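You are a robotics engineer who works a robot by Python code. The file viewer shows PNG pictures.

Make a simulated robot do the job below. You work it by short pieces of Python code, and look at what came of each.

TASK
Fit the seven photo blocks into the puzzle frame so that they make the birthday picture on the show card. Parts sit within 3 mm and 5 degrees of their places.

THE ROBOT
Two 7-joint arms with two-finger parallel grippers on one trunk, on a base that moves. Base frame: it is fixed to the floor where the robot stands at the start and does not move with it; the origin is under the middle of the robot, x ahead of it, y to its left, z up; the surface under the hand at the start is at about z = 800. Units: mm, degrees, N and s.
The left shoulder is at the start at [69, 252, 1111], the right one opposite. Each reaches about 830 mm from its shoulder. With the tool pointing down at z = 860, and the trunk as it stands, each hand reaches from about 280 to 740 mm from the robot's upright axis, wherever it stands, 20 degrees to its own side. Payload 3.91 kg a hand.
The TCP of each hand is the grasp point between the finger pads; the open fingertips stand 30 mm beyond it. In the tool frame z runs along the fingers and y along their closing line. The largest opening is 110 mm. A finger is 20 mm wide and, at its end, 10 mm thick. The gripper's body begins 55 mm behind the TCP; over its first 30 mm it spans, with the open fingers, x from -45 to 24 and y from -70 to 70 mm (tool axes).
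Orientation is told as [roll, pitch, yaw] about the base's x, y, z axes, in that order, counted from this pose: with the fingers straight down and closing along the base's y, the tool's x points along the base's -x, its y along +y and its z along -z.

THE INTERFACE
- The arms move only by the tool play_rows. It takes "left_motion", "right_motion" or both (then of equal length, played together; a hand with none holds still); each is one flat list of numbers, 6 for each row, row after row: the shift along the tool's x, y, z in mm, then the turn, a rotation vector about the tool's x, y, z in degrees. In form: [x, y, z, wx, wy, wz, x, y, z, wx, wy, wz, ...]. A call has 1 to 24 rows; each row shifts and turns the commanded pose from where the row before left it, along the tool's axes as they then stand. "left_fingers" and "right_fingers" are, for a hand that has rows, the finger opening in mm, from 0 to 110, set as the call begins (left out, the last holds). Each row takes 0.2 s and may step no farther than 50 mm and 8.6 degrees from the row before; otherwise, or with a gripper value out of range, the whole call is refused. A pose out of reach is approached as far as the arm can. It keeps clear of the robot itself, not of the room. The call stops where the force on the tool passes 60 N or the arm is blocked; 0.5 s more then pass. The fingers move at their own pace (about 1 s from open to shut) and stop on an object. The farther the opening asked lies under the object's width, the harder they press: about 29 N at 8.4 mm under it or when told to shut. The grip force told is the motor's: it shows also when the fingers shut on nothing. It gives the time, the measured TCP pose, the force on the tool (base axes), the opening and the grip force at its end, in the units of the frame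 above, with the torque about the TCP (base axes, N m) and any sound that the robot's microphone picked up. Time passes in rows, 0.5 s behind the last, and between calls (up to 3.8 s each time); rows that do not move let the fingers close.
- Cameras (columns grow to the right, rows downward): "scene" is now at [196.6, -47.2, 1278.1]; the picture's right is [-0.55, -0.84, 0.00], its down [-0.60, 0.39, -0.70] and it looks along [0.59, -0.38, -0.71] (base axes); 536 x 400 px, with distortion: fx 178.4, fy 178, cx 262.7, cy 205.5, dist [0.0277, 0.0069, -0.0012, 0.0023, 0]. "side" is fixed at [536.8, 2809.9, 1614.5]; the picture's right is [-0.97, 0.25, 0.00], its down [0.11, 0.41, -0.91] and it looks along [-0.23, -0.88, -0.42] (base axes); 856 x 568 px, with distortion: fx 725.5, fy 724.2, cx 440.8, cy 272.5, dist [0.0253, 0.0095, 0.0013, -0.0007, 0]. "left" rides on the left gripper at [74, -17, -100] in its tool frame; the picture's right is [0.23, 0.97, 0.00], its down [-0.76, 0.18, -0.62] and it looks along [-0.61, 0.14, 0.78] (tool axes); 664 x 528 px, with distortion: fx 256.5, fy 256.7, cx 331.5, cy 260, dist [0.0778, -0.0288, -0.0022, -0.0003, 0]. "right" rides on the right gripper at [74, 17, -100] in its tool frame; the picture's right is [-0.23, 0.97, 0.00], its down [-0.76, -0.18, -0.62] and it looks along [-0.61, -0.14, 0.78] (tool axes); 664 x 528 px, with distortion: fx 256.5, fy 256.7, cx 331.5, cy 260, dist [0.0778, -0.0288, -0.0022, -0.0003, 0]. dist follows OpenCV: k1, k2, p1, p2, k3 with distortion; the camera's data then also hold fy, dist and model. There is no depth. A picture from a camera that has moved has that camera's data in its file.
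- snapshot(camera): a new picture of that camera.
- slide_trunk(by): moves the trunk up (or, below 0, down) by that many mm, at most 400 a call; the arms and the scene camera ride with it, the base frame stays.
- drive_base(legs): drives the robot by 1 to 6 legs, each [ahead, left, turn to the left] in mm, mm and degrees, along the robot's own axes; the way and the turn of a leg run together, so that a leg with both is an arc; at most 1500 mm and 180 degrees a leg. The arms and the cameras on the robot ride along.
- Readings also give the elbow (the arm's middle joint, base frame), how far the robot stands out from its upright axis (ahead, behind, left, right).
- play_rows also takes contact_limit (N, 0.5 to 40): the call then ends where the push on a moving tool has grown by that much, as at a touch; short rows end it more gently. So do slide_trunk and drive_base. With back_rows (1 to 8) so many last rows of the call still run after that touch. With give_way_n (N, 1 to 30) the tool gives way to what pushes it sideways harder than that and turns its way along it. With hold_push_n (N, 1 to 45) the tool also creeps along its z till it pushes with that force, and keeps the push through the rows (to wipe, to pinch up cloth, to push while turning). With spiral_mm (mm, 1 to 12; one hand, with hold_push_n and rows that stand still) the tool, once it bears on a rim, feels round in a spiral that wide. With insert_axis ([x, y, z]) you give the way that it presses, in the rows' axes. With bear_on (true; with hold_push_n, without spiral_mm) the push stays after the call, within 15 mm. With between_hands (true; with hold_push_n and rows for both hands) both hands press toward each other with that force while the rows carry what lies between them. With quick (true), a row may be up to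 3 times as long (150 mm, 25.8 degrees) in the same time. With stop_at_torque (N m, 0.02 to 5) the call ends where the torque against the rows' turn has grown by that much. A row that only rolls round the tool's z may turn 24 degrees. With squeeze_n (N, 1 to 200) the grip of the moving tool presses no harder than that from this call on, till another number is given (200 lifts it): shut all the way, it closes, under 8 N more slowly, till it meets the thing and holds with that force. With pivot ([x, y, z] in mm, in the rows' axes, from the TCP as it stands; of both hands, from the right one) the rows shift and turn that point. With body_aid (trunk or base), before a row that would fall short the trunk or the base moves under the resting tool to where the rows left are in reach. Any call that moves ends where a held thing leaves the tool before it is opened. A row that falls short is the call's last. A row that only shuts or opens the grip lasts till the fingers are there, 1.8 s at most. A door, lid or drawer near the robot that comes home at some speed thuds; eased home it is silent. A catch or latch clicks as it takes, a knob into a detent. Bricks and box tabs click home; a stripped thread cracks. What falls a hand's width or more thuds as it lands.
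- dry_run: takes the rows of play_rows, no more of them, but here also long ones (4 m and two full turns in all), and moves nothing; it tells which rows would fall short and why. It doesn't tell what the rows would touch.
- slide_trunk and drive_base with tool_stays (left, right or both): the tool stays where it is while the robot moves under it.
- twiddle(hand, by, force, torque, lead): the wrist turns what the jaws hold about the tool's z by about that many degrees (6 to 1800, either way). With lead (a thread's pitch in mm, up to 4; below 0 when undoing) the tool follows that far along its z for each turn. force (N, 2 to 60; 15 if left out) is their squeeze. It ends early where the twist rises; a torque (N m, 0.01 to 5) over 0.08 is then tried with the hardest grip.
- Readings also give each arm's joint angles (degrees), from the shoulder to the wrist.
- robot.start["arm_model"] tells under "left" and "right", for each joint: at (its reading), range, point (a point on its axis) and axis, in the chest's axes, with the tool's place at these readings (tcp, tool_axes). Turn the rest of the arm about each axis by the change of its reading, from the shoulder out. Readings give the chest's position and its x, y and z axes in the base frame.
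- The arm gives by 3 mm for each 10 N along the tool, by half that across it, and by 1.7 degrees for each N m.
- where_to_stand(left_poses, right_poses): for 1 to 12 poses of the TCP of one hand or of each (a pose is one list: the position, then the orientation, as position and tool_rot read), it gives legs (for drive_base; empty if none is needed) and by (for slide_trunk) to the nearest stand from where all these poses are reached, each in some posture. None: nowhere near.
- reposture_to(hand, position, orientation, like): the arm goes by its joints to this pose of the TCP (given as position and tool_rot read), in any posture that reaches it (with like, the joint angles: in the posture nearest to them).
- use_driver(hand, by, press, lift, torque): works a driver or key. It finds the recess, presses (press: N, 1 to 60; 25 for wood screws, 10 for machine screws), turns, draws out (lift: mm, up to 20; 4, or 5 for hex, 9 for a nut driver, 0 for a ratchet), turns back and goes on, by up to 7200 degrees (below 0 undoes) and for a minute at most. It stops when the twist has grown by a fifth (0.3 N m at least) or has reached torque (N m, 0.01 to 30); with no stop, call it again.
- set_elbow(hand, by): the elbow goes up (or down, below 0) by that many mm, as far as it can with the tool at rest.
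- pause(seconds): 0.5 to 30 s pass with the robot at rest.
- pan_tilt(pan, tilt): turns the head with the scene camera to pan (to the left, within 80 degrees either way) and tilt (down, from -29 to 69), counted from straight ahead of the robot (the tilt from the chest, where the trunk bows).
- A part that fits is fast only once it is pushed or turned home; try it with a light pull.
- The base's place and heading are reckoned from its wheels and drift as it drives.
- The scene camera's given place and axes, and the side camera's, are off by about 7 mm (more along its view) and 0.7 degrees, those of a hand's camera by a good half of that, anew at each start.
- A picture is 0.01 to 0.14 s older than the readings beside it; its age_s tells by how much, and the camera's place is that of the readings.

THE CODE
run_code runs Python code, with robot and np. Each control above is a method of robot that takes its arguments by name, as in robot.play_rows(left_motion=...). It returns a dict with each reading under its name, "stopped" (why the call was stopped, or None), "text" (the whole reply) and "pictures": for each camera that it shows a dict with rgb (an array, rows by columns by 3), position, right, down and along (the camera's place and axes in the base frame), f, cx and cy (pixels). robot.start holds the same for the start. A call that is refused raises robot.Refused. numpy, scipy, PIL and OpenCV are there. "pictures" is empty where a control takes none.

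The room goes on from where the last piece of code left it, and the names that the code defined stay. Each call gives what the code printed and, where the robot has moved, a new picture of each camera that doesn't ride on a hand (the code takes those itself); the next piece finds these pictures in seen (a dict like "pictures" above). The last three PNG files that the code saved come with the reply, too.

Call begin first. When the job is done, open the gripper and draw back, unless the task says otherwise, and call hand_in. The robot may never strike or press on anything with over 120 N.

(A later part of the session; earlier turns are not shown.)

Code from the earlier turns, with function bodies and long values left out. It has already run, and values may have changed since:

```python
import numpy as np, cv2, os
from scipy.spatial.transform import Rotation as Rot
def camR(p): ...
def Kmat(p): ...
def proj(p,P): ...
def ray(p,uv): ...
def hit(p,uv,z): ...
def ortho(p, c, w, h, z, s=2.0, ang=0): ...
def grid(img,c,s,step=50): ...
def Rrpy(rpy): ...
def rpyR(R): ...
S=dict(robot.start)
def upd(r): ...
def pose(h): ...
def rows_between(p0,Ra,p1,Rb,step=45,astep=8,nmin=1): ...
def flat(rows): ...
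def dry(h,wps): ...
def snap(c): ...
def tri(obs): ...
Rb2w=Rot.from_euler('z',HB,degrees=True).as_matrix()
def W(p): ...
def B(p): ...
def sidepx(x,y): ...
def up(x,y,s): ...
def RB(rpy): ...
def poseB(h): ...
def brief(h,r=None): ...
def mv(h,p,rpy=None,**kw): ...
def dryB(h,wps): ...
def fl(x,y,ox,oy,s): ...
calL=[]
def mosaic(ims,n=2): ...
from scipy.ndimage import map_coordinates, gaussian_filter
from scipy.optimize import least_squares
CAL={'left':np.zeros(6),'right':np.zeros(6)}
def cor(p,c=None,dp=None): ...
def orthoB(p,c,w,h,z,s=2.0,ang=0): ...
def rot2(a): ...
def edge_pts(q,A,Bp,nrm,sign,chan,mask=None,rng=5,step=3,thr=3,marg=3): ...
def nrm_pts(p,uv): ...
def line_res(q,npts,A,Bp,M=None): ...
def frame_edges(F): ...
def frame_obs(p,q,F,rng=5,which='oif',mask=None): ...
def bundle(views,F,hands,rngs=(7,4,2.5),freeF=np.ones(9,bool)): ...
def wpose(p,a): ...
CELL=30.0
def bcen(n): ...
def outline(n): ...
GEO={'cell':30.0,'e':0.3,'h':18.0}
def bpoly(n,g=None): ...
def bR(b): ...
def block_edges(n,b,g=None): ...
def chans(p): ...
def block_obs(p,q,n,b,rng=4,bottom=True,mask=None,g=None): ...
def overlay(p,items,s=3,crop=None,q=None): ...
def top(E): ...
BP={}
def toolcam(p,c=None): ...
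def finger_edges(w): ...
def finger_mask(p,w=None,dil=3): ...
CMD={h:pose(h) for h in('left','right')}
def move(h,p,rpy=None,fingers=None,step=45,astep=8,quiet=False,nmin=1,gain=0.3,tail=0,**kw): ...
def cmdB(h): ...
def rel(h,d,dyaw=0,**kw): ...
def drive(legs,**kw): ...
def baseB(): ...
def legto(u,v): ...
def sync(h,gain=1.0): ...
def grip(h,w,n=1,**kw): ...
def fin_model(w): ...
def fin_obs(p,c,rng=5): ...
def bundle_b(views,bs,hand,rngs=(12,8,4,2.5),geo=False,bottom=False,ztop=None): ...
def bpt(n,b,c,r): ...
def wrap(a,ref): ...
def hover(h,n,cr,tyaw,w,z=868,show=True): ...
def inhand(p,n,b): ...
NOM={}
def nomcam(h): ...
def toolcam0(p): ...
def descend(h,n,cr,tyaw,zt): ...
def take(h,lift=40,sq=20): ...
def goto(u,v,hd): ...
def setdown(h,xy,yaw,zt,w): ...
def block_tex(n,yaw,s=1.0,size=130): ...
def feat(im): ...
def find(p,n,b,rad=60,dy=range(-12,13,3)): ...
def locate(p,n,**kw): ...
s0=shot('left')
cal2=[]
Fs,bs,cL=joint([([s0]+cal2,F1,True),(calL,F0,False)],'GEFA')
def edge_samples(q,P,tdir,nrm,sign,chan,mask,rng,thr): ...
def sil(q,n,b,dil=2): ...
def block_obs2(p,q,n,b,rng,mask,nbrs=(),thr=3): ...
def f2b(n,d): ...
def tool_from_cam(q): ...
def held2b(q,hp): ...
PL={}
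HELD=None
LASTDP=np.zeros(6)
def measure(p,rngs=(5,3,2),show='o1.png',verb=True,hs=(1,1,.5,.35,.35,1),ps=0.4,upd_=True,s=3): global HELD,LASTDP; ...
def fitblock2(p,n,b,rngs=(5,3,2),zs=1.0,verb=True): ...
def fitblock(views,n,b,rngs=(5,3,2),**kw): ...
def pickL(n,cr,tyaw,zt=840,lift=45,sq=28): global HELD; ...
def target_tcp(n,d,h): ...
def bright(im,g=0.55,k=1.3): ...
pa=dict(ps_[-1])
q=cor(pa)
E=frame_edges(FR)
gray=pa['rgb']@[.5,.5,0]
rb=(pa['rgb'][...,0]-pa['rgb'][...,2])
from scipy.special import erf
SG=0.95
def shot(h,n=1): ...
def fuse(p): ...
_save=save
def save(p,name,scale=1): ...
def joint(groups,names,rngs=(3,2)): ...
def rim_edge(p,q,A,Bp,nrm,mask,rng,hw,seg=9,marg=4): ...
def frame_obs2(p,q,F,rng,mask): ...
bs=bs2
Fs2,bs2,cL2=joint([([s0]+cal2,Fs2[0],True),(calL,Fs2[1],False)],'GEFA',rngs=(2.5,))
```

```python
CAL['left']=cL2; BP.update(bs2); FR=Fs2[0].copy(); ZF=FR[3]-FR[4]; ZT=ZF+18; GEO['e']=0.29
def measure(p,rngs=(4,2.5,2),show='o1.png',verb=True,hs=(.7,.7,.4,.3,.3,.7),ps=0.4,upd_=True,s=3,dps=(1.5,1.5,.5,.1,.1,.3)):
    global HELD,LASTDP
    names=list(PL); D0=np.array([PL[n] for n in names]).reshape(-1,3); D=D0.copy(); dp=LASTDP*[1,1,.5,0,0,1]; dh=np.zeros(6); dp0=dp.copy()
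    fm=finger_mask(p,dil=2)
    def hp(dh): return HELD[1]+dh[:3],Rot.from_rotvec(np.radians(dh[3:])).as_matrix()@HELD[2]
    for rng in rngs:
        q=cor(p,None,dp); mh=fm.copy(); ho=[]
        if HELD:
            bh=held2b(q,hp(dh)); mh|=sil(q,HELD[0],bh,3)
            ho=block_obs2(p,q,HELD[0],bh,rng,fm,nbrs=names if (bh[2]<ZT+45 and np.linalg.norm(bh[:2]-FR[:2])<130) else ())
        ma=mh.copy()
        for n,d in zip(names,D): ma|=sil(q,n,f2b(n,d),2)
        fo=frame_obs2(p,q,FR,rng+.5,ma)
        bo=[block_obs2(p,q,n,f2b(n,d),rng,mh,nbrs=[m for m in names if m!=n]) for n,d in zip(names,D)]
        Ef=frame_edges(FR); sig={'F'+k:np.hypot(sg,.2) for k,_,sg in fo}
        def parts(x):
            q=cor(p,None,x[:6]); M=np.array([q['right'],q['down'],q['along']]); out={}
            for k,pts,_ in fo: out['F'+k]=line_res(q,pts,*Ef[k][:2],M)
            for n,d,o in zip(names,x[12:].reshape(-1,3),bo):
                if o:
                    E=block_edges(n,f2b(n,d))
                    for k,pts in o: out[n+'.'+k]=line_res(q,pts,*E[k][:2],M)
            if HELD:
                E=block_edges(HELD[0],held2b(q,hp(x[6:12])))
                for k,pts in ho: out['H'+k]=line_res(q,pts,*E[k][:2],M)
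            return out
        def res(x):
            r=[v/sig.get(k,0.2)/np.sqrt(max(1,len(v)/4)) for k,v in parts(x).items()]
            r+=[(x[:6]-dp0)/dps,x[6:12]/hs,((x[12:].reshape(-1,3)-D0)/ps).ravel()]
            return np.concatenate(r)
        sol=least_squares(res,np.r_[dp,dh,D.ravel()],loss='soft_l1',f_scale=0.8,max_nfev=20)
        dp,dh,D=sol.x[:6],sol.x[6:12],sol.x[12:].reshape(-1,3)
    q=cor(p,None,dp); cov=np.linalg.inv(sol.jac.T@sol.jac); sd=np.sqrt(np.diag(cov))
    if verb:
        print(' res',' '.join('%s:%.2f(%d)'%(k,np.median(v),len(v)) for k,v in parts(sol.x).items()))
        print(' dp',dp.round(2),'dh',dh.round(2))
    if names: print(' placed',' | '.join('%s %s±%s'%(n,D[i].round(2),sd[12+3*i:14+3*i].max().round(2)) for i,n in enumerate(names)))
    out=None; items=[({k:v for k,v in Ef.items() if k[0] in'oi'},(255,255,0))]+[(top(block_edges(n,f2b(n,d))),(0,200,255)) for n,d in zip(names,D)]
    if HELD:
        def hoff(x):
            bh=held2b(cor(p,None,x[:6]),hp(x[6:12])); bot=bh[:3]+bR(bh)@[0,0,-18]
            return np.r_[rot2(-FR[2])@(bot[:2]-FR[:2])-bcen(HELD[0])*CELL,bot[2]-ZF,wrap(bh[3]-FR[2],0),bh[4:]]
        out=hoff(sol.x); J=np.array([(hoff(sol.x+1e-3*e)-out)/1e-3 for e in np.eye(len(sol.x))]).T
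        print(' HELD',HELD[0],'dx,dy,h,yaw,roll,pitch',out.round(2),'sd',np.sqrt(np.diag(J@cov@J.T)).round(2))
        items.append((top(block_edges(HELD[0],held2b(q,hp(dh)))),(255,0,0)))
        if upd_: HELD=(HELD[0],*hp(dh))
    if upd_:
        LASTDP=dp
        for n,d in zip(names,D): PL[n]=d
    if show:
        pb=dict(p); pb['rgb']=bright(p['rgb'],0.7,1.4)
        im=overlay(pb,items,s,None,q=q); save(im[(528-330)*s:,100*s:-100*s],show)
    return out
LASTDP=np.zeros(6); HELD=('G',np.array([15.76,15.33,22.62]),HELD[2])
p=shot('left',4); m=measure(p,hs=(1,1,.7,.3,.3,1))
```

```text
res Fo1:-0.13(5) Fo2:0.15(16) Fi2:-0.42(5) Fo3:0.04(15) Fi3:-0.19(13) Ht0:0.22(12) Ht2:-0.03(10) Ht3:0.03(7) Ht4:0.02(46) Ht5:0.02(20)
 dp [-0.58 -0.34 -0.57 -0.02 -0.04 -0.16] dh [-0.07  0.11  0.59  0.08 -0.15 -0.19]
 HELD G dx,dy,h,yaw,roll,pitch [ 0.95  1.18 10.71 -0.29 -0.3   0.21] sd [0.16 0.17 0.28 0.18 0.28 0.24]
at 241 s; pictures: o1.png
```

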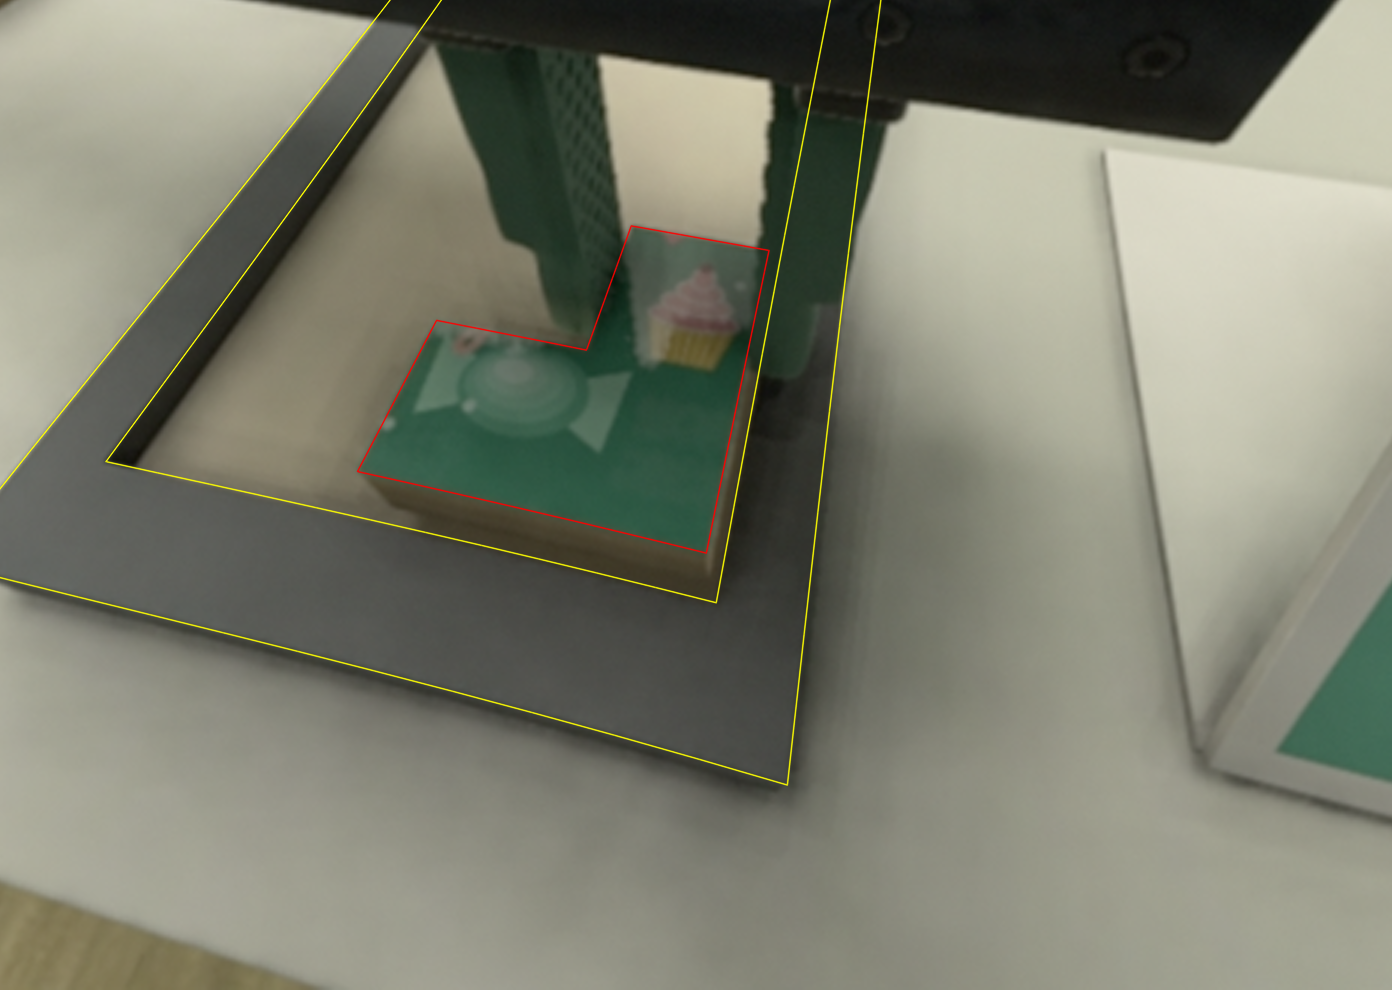

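```python
def correct(m,tgt,dz=0,**kw):
    """shift so that the held block's measured offset m becomes tgt=(dx,dy,yaw)"""
    d=rot2(FR[2])@(np.array(tgt[:2])-m[:2]); dy=tgt[2]-m[3]
    p,R=CMD['left']; arm=(Rb2w.T@R@HELD[1])[:2]
    d=d+arm-rot2(dy)@arm
    kw.setdefault('step',2); kw.setdefault('tail',1)
    return rel('left',(d[0],d[1],dz),dy,gain=0,quiet=True,**kw)
def lower(dist,lim=3,step=0.7):
    z0=cmdB('left')[0][2]; p0,R0_=CMD['left']
    rows=rows_between(p0,R0_,p0+[0,0,-dist],R0_,step)
    assert len(rows)<=24
    r=upd(robot.play_rows(left_motion=flat(rows),contact_limit=lim))
    if r['stopped']:
        z=S['left_position'][2]; CMD['left']=(np.r_[p0[:2],z],R0_)
    else: CMD['left']=(p0+[0,0,-dist],R0_)
    brief('left'); print('  went',round(z0-CMD['left'][0][2],1),'of',round(dist,1),(r['stopped'] or '')[:60]); return r
def look(**kw):
    global p
    p=shot('left',4); return measure(p,**kw)
correct(m,(1.2,1.2,0)); m=look(show=None)
r=lower(m[2]+3); m=look()
```

```text
res Fo1:-0.16(5) Fo2:0.13(16) Fi2:-0.50(5) Fo3:0.08(15) Fi3:-0.15(13) Ht0:0.25(12) Ht2:-0.09(10) Ht3:0.01(7) Ht4:0.07(46) Ht5:-0.03(20)
 dp [-0.81 -0.34 -0.26  0.01 -0.05 -0.09] dh [ 0.04 -0.01 -0.06  0.03 -0.02 -0.07]
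 HELD G dx,dy,h,yaw,roll,pitch [ 0.85  1.11 10.65  0.25 -0.29  0.12] sd [0.14 0.16 0.25 0.17 0.25 0.22]
left B [544.4 -71.9 853.2] rot [-0.1 -0.3 -2.8] F [ 0.2 -0.8  0.6] w 28.3 g 29.5 q [114.   0. -99. 105. -97.  83. -76.] 
  went 11.3 of 13.6 stopped in row 20 (left hand): the force on the tool changed
 res Fo1:-0.10(4) Fo2:0.11(16) Fi2:-0.41(4) Fo3:0.09(14) Fi3:-0.14(11) Ht0:0.28(11) Ht2:-0.03(10) Ht3:-0.02(7) Ht4:0.02(46) Ht5:-0.02(20)
 dp [-0.7  -0.15 -0.76 -0.   -0.03 -0.13] dh [ 0.02 -0.01 -0.2   0.05 -0.15  0.05]
 HELD G dx,dy,h,yaw,roll,pitch [ 0.66  1.38 -0.95  0.15 -0.35  0.03] sd [0.15 0.15 0.25 0.17 0.26 0.23]
at 246 s; pictures: scene, side, o1.png
```

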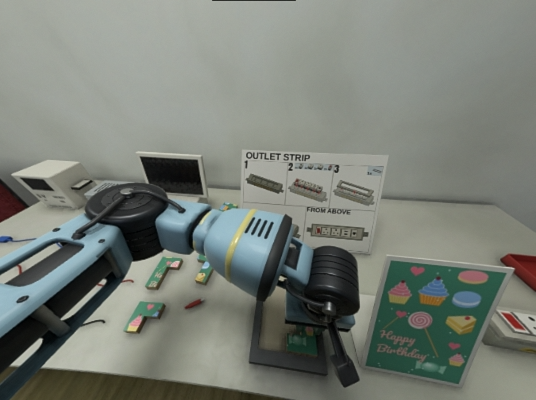

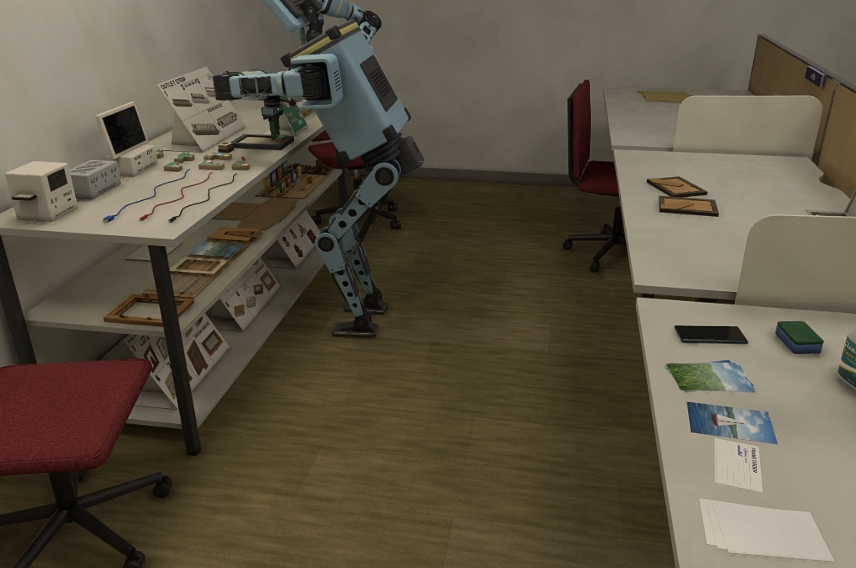

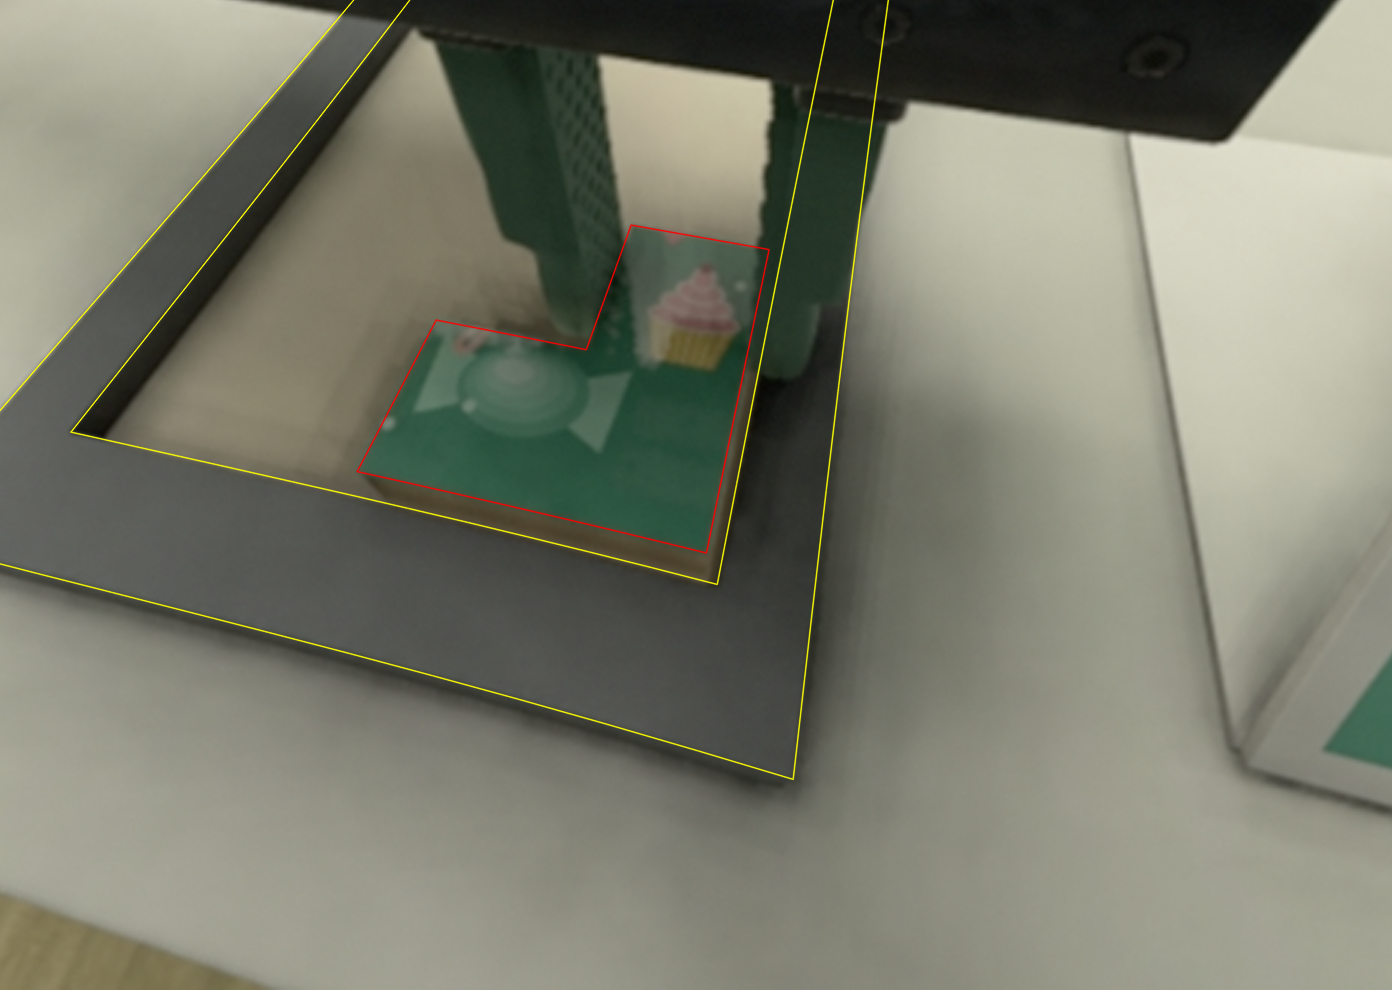

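```python
correct(m,(-0.7,-0.7,0),dz=0.3,step=0.5,tail=2); brief('left'); m=look()
```

```text
left B [543.7 -74.5 852.9] rot [-0.1 -0.4 -2.8] F [ 0.3 -0.1  0.8] w 28.3 g 28.5 q [114.   0. -99. 105. -97.  83. -76.] 
 res Fo1:0.01(5) Fo2:0.11(16) Fi2:-0.39(4) Fo3:0.08(14) Fi3:-0.13(11) Ht0:0.27(10) Ht2:-0.05(10) Ht3:-0.02(7) Ht4:0.06(46) Ht5:-0.03(20)
 dp [-0.46 -0.21 -0.99 -0.02 -0.05 -0.09] dh [ 0.06 -0.1  -0.11 -0.09  0.04 -0.01]
 HELD G dx,dy,h,yaw,roll,pitch [-0.05 -0.74 -0.83  0.15 -0.27  0.04] sd [0.15 0.15 0.26 0.17 0.27 0.22]
at 248 s; pictures: scene, side, o1.png
```

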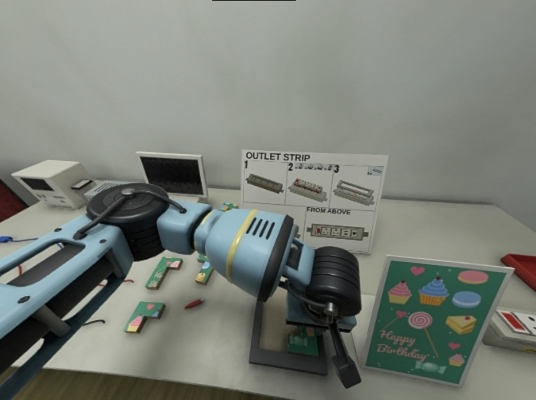

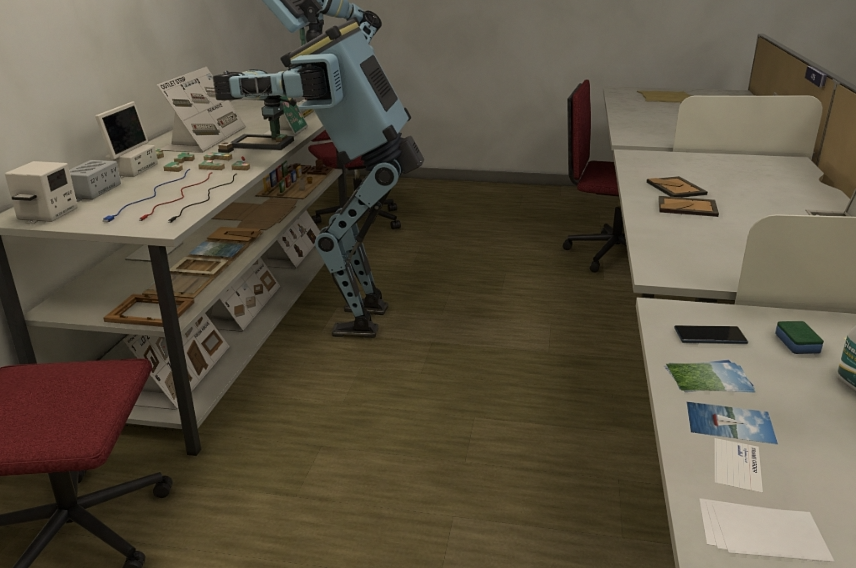

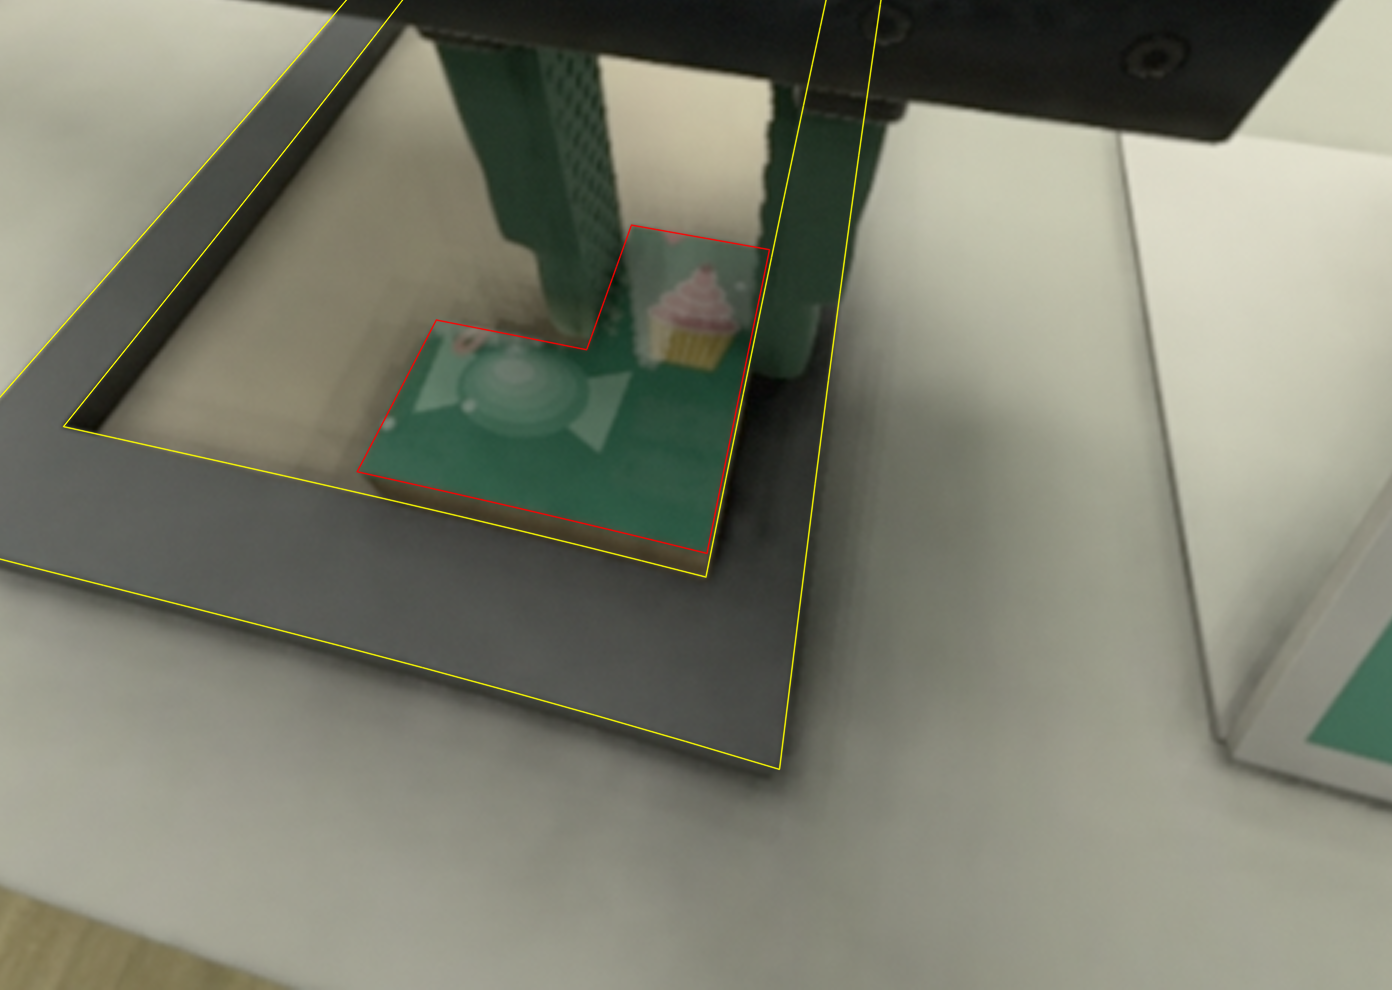

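```python
def meanF(): 
    r=upd(robot.pause(seconds=1.0)); f=B(r['left_mean force']).round(2); print(' meanF',f,'M',B(S['left_moment']).round(2)); return f
meanF(); pprev=p
correct(m,(m[0]-0.6,m[1],m[3]),step=0.3,tail=2); meanF(); m=look(show=None)
def shiftbox(a,b,box):
    x0,y0,x1,y1=box; A=a['rgb'][y0:y1,x0:x1].mean(2).astype(np.float32); Bm=b['rgb'][y0:y1,x0:x1].mean(2).astype(np.float32)
    w=np.eye(2,3,dtype=np.float32); cv2.findTransformECC(A,Bm,w,cv2.MOTION_TRANSLATION); return w[:,2].round(2)
print('card',shiftbox(pprev,p,(90,40,170,110)),'frame',shiftbox(pprev,p,(510,120,580,200)))
```

```text
meanF [ 0.02 -0.12  0.22] M [ 0.04  0.02 -0.01]
 meanF [ 0.23  0.1  -0.2 ] M [ 0.03 -0.03  0.01]
 res Fo1:-0.05(4) Fo2:0.19(16) Fi2:-0.42(5) Fo3:0.09(14) Fi3:-0.20(11) Ht0:0.27(11) Ht2:-0.09(10) Ht3:0.00(7) Ht4:0.05(46) Ht5:-0.01(20)
 dp [-0.63 -0.24 -0.94 -0.01 -0.05 -0.06] dh [ 0.05 -0.02 -0.07  0.04 -0.01  0.06]
 HELD G dx,dy,h,yaw,roll,pitch [-0.94 -0.78 -0.81  0.06 -0.3   0.02] sd [0.15 0.15 0.26 0.17 0.26 0.22]
card [0.52 2.47] frame [-1.26  1.53]
at 251 s; pictures: scene, side
```

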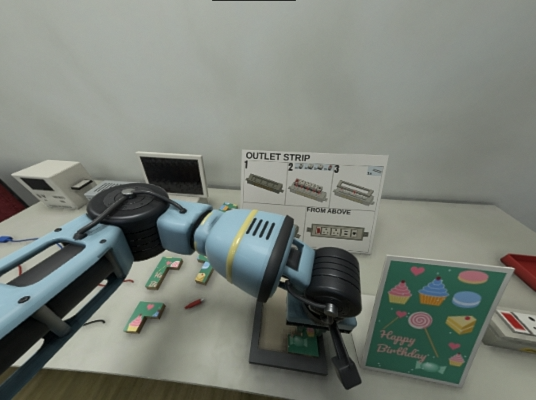

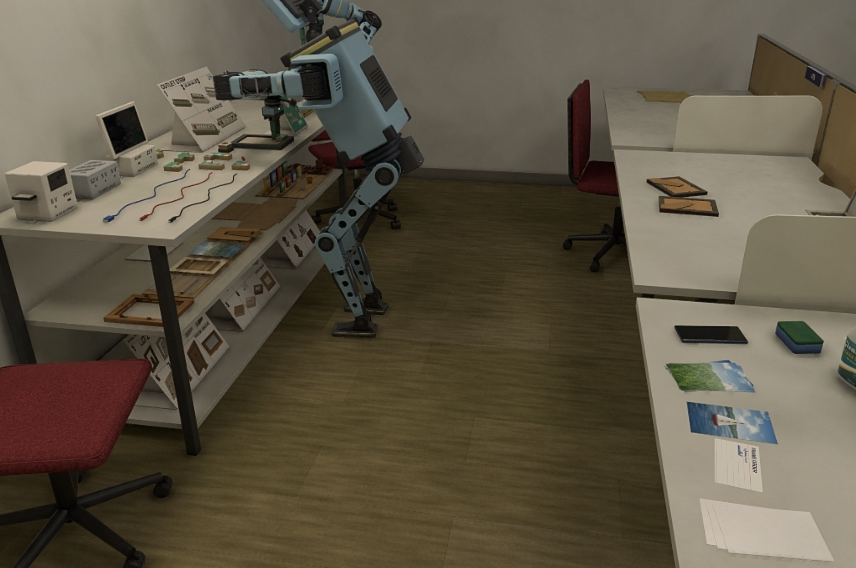

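```python
for ax in(0,1):
    for i in range(3):
        t=[m[0],m[1],m[3]]; t[ax]-=0.4; m0=m
        correct(m,t,step=0.2,tail=2); f=meanF(); m=look(show=None,verb=False)
        if f[ax]>0.8 or m[ax]>m0[ax]-0.12: print('contact',ax); break
print(LASTDP.round(2))
```

```text
meanF [ 2.79 -0.13 -0.08] M [-0.01 -0.11 -0.09]
 HELD G dx,dy,h,yaw,roll,pitch [-1.01 -0.86 -0.81 -0.13 -0.35  0.09] sd [0.15 0.15 0.25 0.17 0.25 0.22]
contact 0
 meanF [ 2.8   0.05 -0.38] M [ 0.01 -0.14 -0.04]
 HELD G dx,dy,h,yaw,roll,pitch [-1.03 -0.84 -0.82 -0.09 -0.32  0.09] sd [0.15 0.15 0.25 0.17 0.26 0.22]
contact 1
[-0.56 -0.12 -0.72 -0.   -0.01 -0.13]
at 255 s; pictures: scene, side
```

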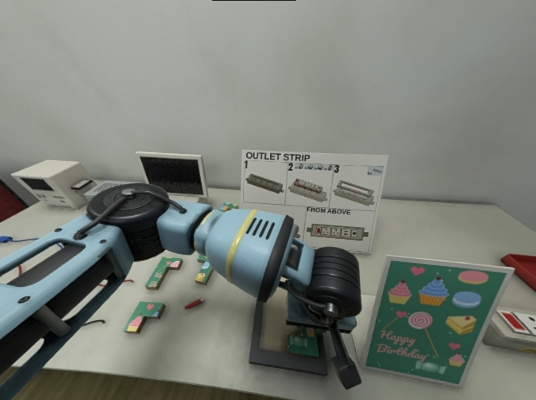

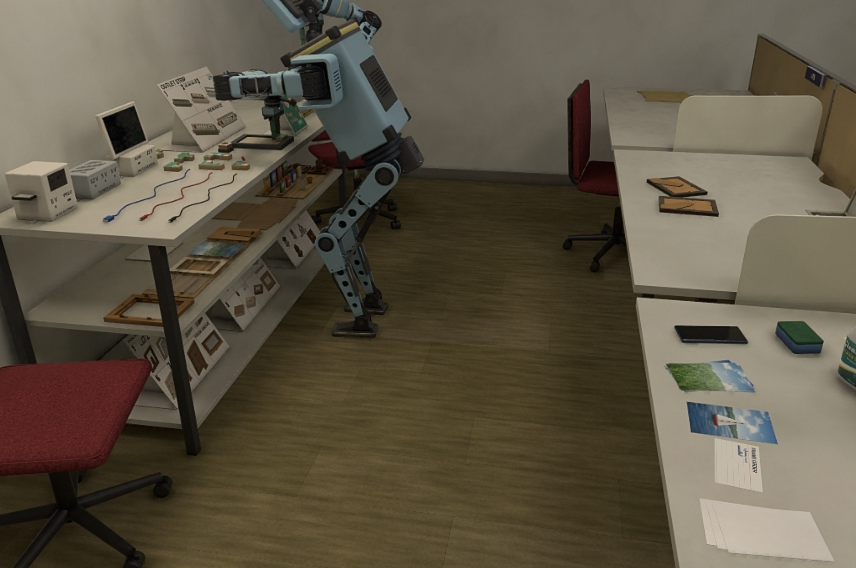

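```python
def release(m,w,up=45,view=True):
    global HELD
    n=HELD[0]; grip('left',w,3,squeeze_n=200); PL[n]=np.array([m[0],m[1],m[3]]); HELD=None
    r=rel('left',(0,0,12),step=3,gain=0,quiet=True); r=rel('left',(0,0,up-12),step=12,tail=1)
def survey(c=(-10,0),z=925,yaw=0,**kw):
    xy=FR[:2]+rot2(FR[2])@np.array(c,float)
    mv('left',(*xy,z),(0,0,FR[2]+yaw),fingers=110,tail=2,step=30,quiet=True); return look(**kw)
rel('left',(0.3,0.1,-0.2),gain=0,quiet=True,tail=1); meanF()
release(m,40); survey((-40,-10),910)
```

```text
meanF [ 2.79 -0.19 -0.12] M [ 0.   -0.08 -0.05]
left B [542.1 -75.1 898.3] rot [-0.2 -0.2 -3.1] F [ 0.2 -0.2 -0.3] w 40.2 g 0.1 q [118.   1. -94. 107. -92.  86. -76.] 
 res Fo1:-0.01(17) Fi2:-0.10(4) Fo3:0.00(16) Fi3:0.00(19) G.t0:-0.09(13) G.t1:-0.20(23) G.t2:0.11(12) G.t3:-0.06(7) G.t4:-0.01(46) G.t5:0.05(20)
 dp [-0.2  -0.13  0.33 -0.01 -0.04  0.05] dh [ 0.  0.  0.  0.  0. -0.]
 placed G [ 0.03 -0.72  0.2 ]±0.16
at 261 s; pictures: scene, side, o1.png
```

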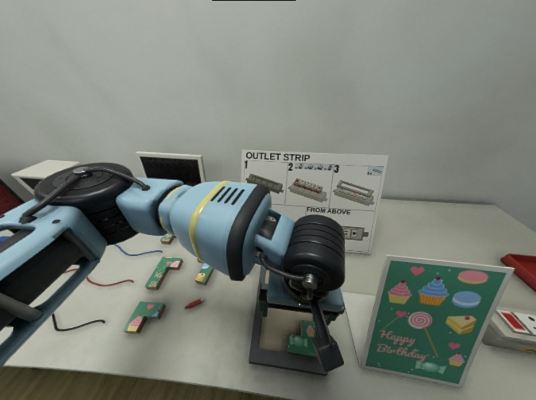

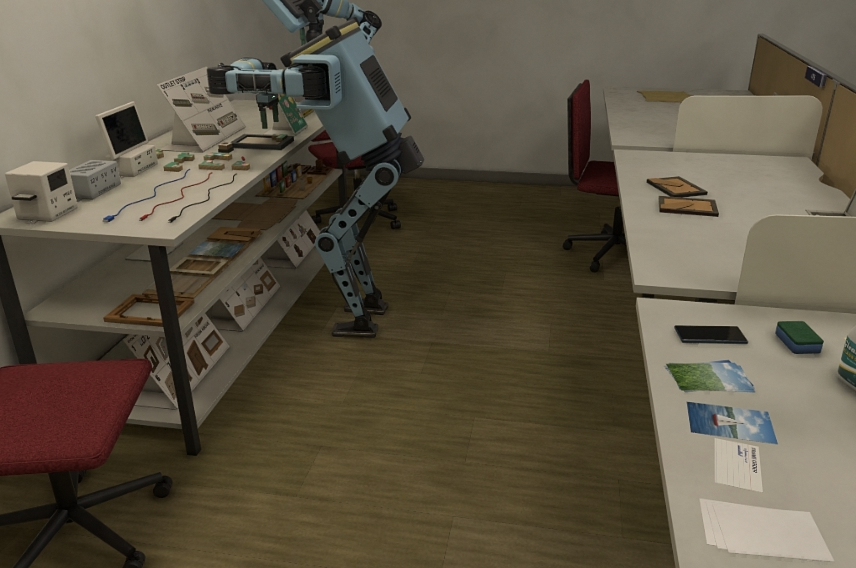

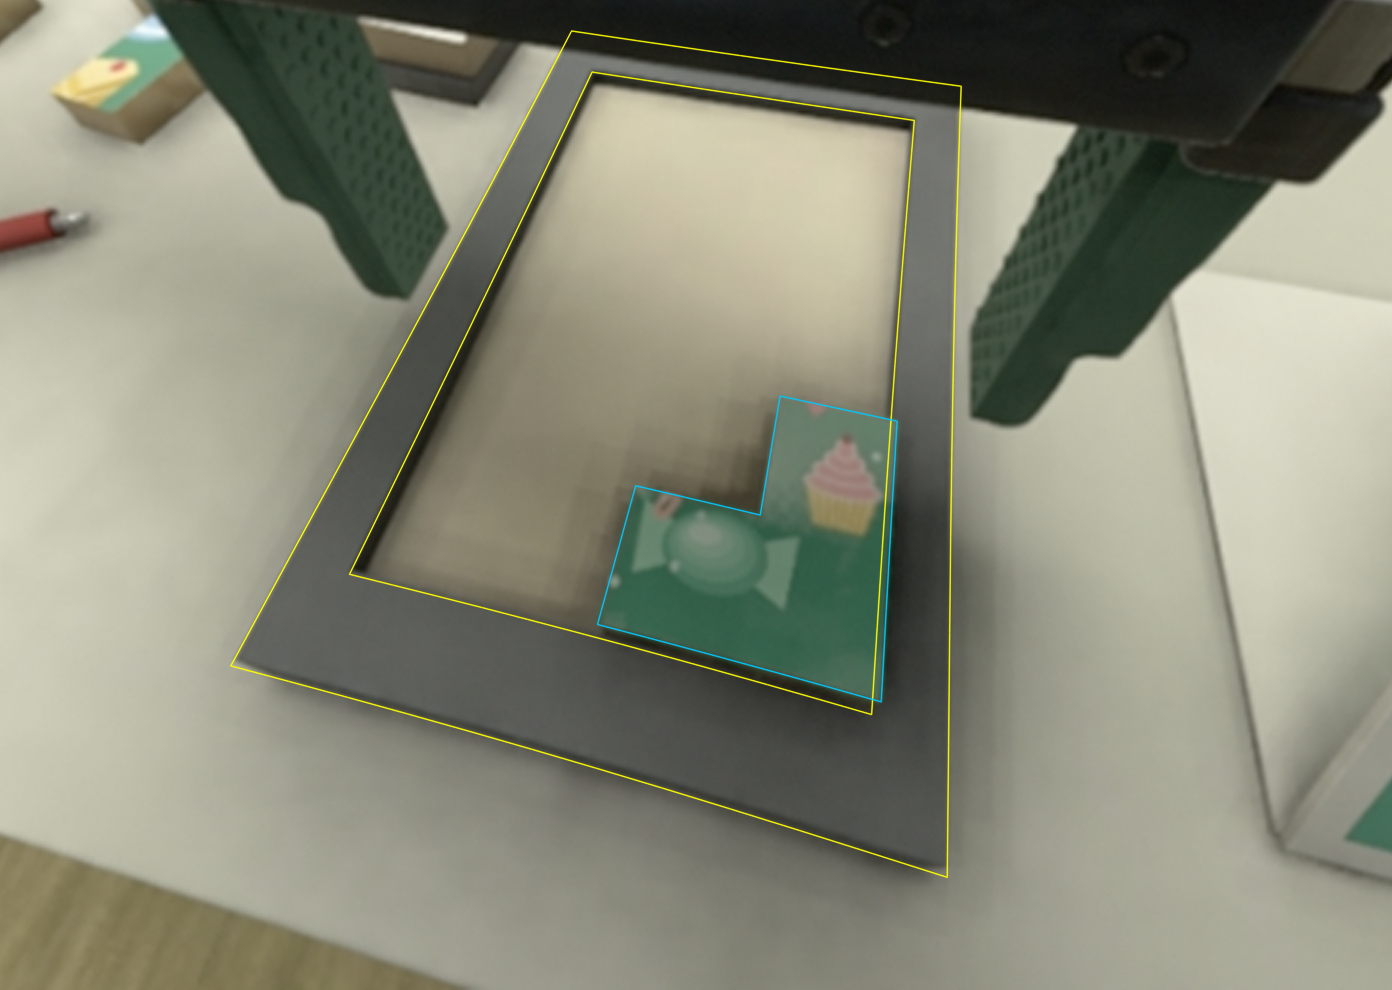

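```python
survey((-10,0),925,ps=1.0,show='o1.png'); pS1=p
survey((0,20),915,yaw=90,ps=1.0,show='o2.png'); pS2=p
```

```text
res Fo0:-0.06(16) Fi0:0.03(12) Fo1:0.09(15) Fo2:0.23(6) Fi2:-0.52(5) Fo3:0.01(24) Fi3:0.09(19) G.t0:0.06(13) G.t1:0.13(23) G.t2:-0.03(12) G.t3:0.04(7) G.t4:0.06(38) G.t5:-0.16(20)
 dp [ 0.02 -0.96  0.38  0.07  0.1   0.04] dh [ 0.  0.  0. -0.  0.  0.]
 placed G [-0.58 -0.71 -0.01]±0.13
 res Fo0:-0.06(11) Fi0:-0.10(10) Fo1:0.42(12) Fo2:-0.15(12) Fi2:-0.12(3) Fo3:0.07(17) Fi3:0.22(17) G.t0:0.03(13) G.t1:-0.03(23) G.t2:0.06(12) G.t3:-0.05(7) G.t4:0.10(46) G.t5:0.05(20)
 dp [ 0.1  -0.92 -0.39  0.09  0.05  0.15] dh [ 0.  0.  0.  0. -0.  0.]
 placed G [-0.63 -1.33  0.26]±0.12
at 265 s; pictures: scene, side, o1.png, o2.png
```

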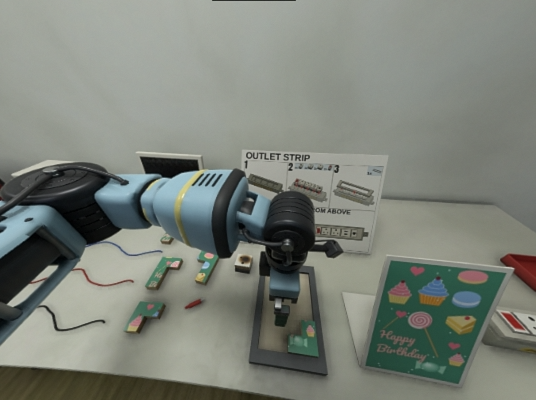

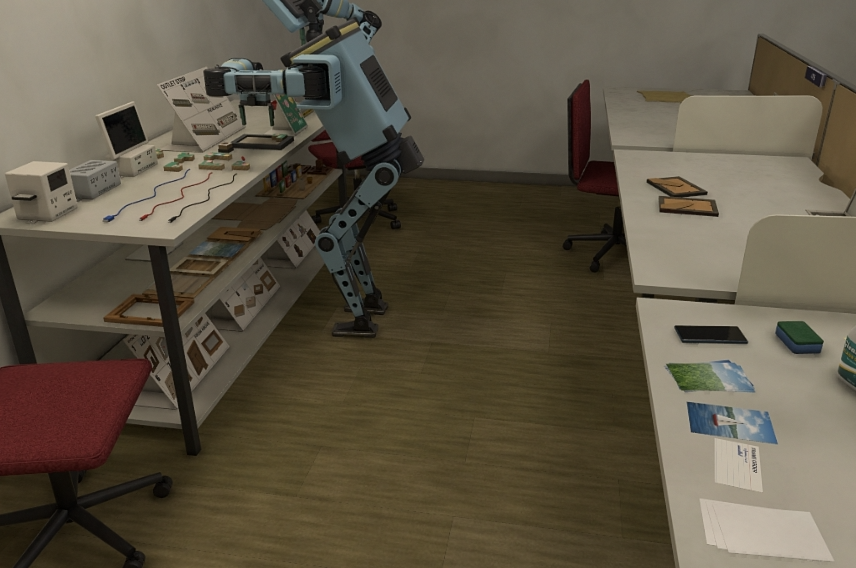

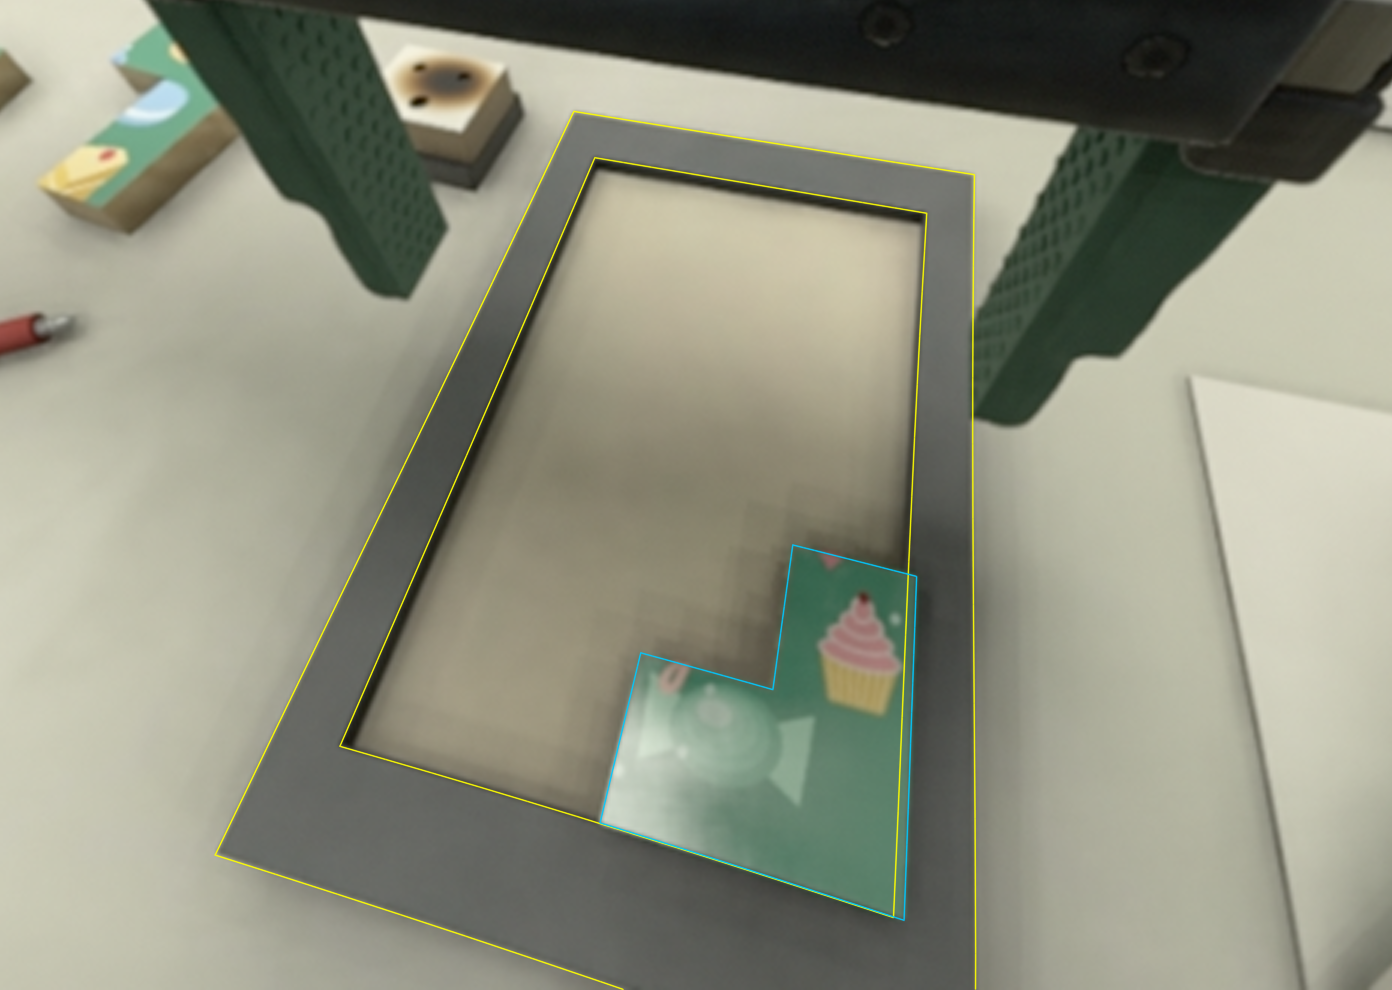

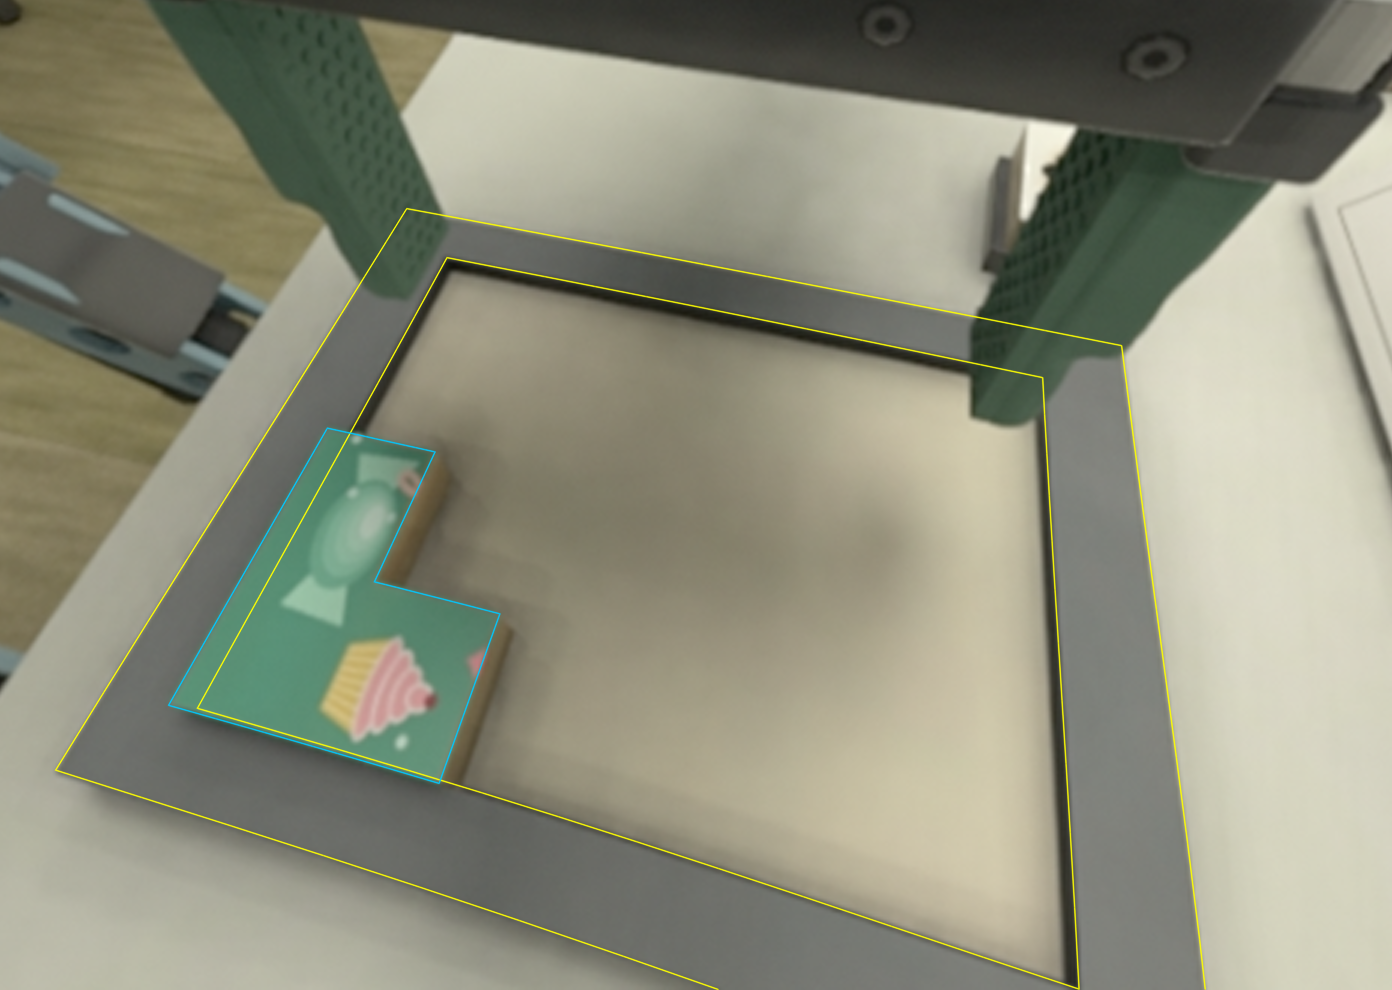

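```python
PL['G']=np.array([-0.7,-0.75,0.]); LASTDP=np.array([-0.3,-0.4,0,0,0,0])
mv('left',(640,170,950),(0,0,20),step=40)
mv('left',(790,260,930),(0,0,0),tail=1,step=35)
p=shot('left'); pT=p
BP['T']=np.array([805,228,818,5.5]); BP['C']=np.array([793,345,818,174.5]); BP['D']=np.array([937,185,818,74.])
for n in 'TC': locate(p,n,rad=25,dy=range(-4,5,2))
save(grid(orthoB(p,(830,260),340,300,818,3),(830,260),3,50),'o2.png')
p=hover('left','T',(2,3.0),0,108,z=875)
```

```text
left B [639.3 170.6 949.9] rot [-0.3  0.3 19.9] F [0.  0.4 0.9] w 109.7 g 0.1 q [120.  43. -88. 118. -87.  92. -84.] 
left B [788.8 260.8 928.1] rot [-0.2  0.4 -0.1] F [0.4 0.7 0.7] w 109.7 g 0.1 q [ 117.   40.  -88.   83.  -91.   92. -137.] 
find T [  0.6 807.  228.    5.5]
T [807.43 228.   817.72   5.79] {'t0': (0.09, 28), 't2': (-0.01, 9), 't3': (-0.08, 19), 't4': (0.04, 12), 't5': (-0.22, 10), 't7': (-0.03, 18)}
find C [  0.6 795.  347.  176.5]
C [794.49 346.51 818.04 175.02] {'t0': (0.04, 19), 't1': (-0.07, 5), 't3': (-0.03, 24), 't4': (0.02, 35), 't5': (0.0, 22)}
left B [822.2 226.9 876.2] rot [0.1 0.1 5.9] F [-0.2  0.1 -0.8] w 109.7 g 0.1 q [ 114.   32.  -89.   72.  -94.   87. -133.] 
T [806.06 226.74 817.56   5.9 ] {'t0': (-0.0, 28), 't2': (0.09, 9), 't3': (0.03, 19), 't4': (-0.04, 12), 't5': (-0.03, 10), 't7': (0.04, 18)}
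at 269 s; pictures: scene, side, o2.png, o1.png
```

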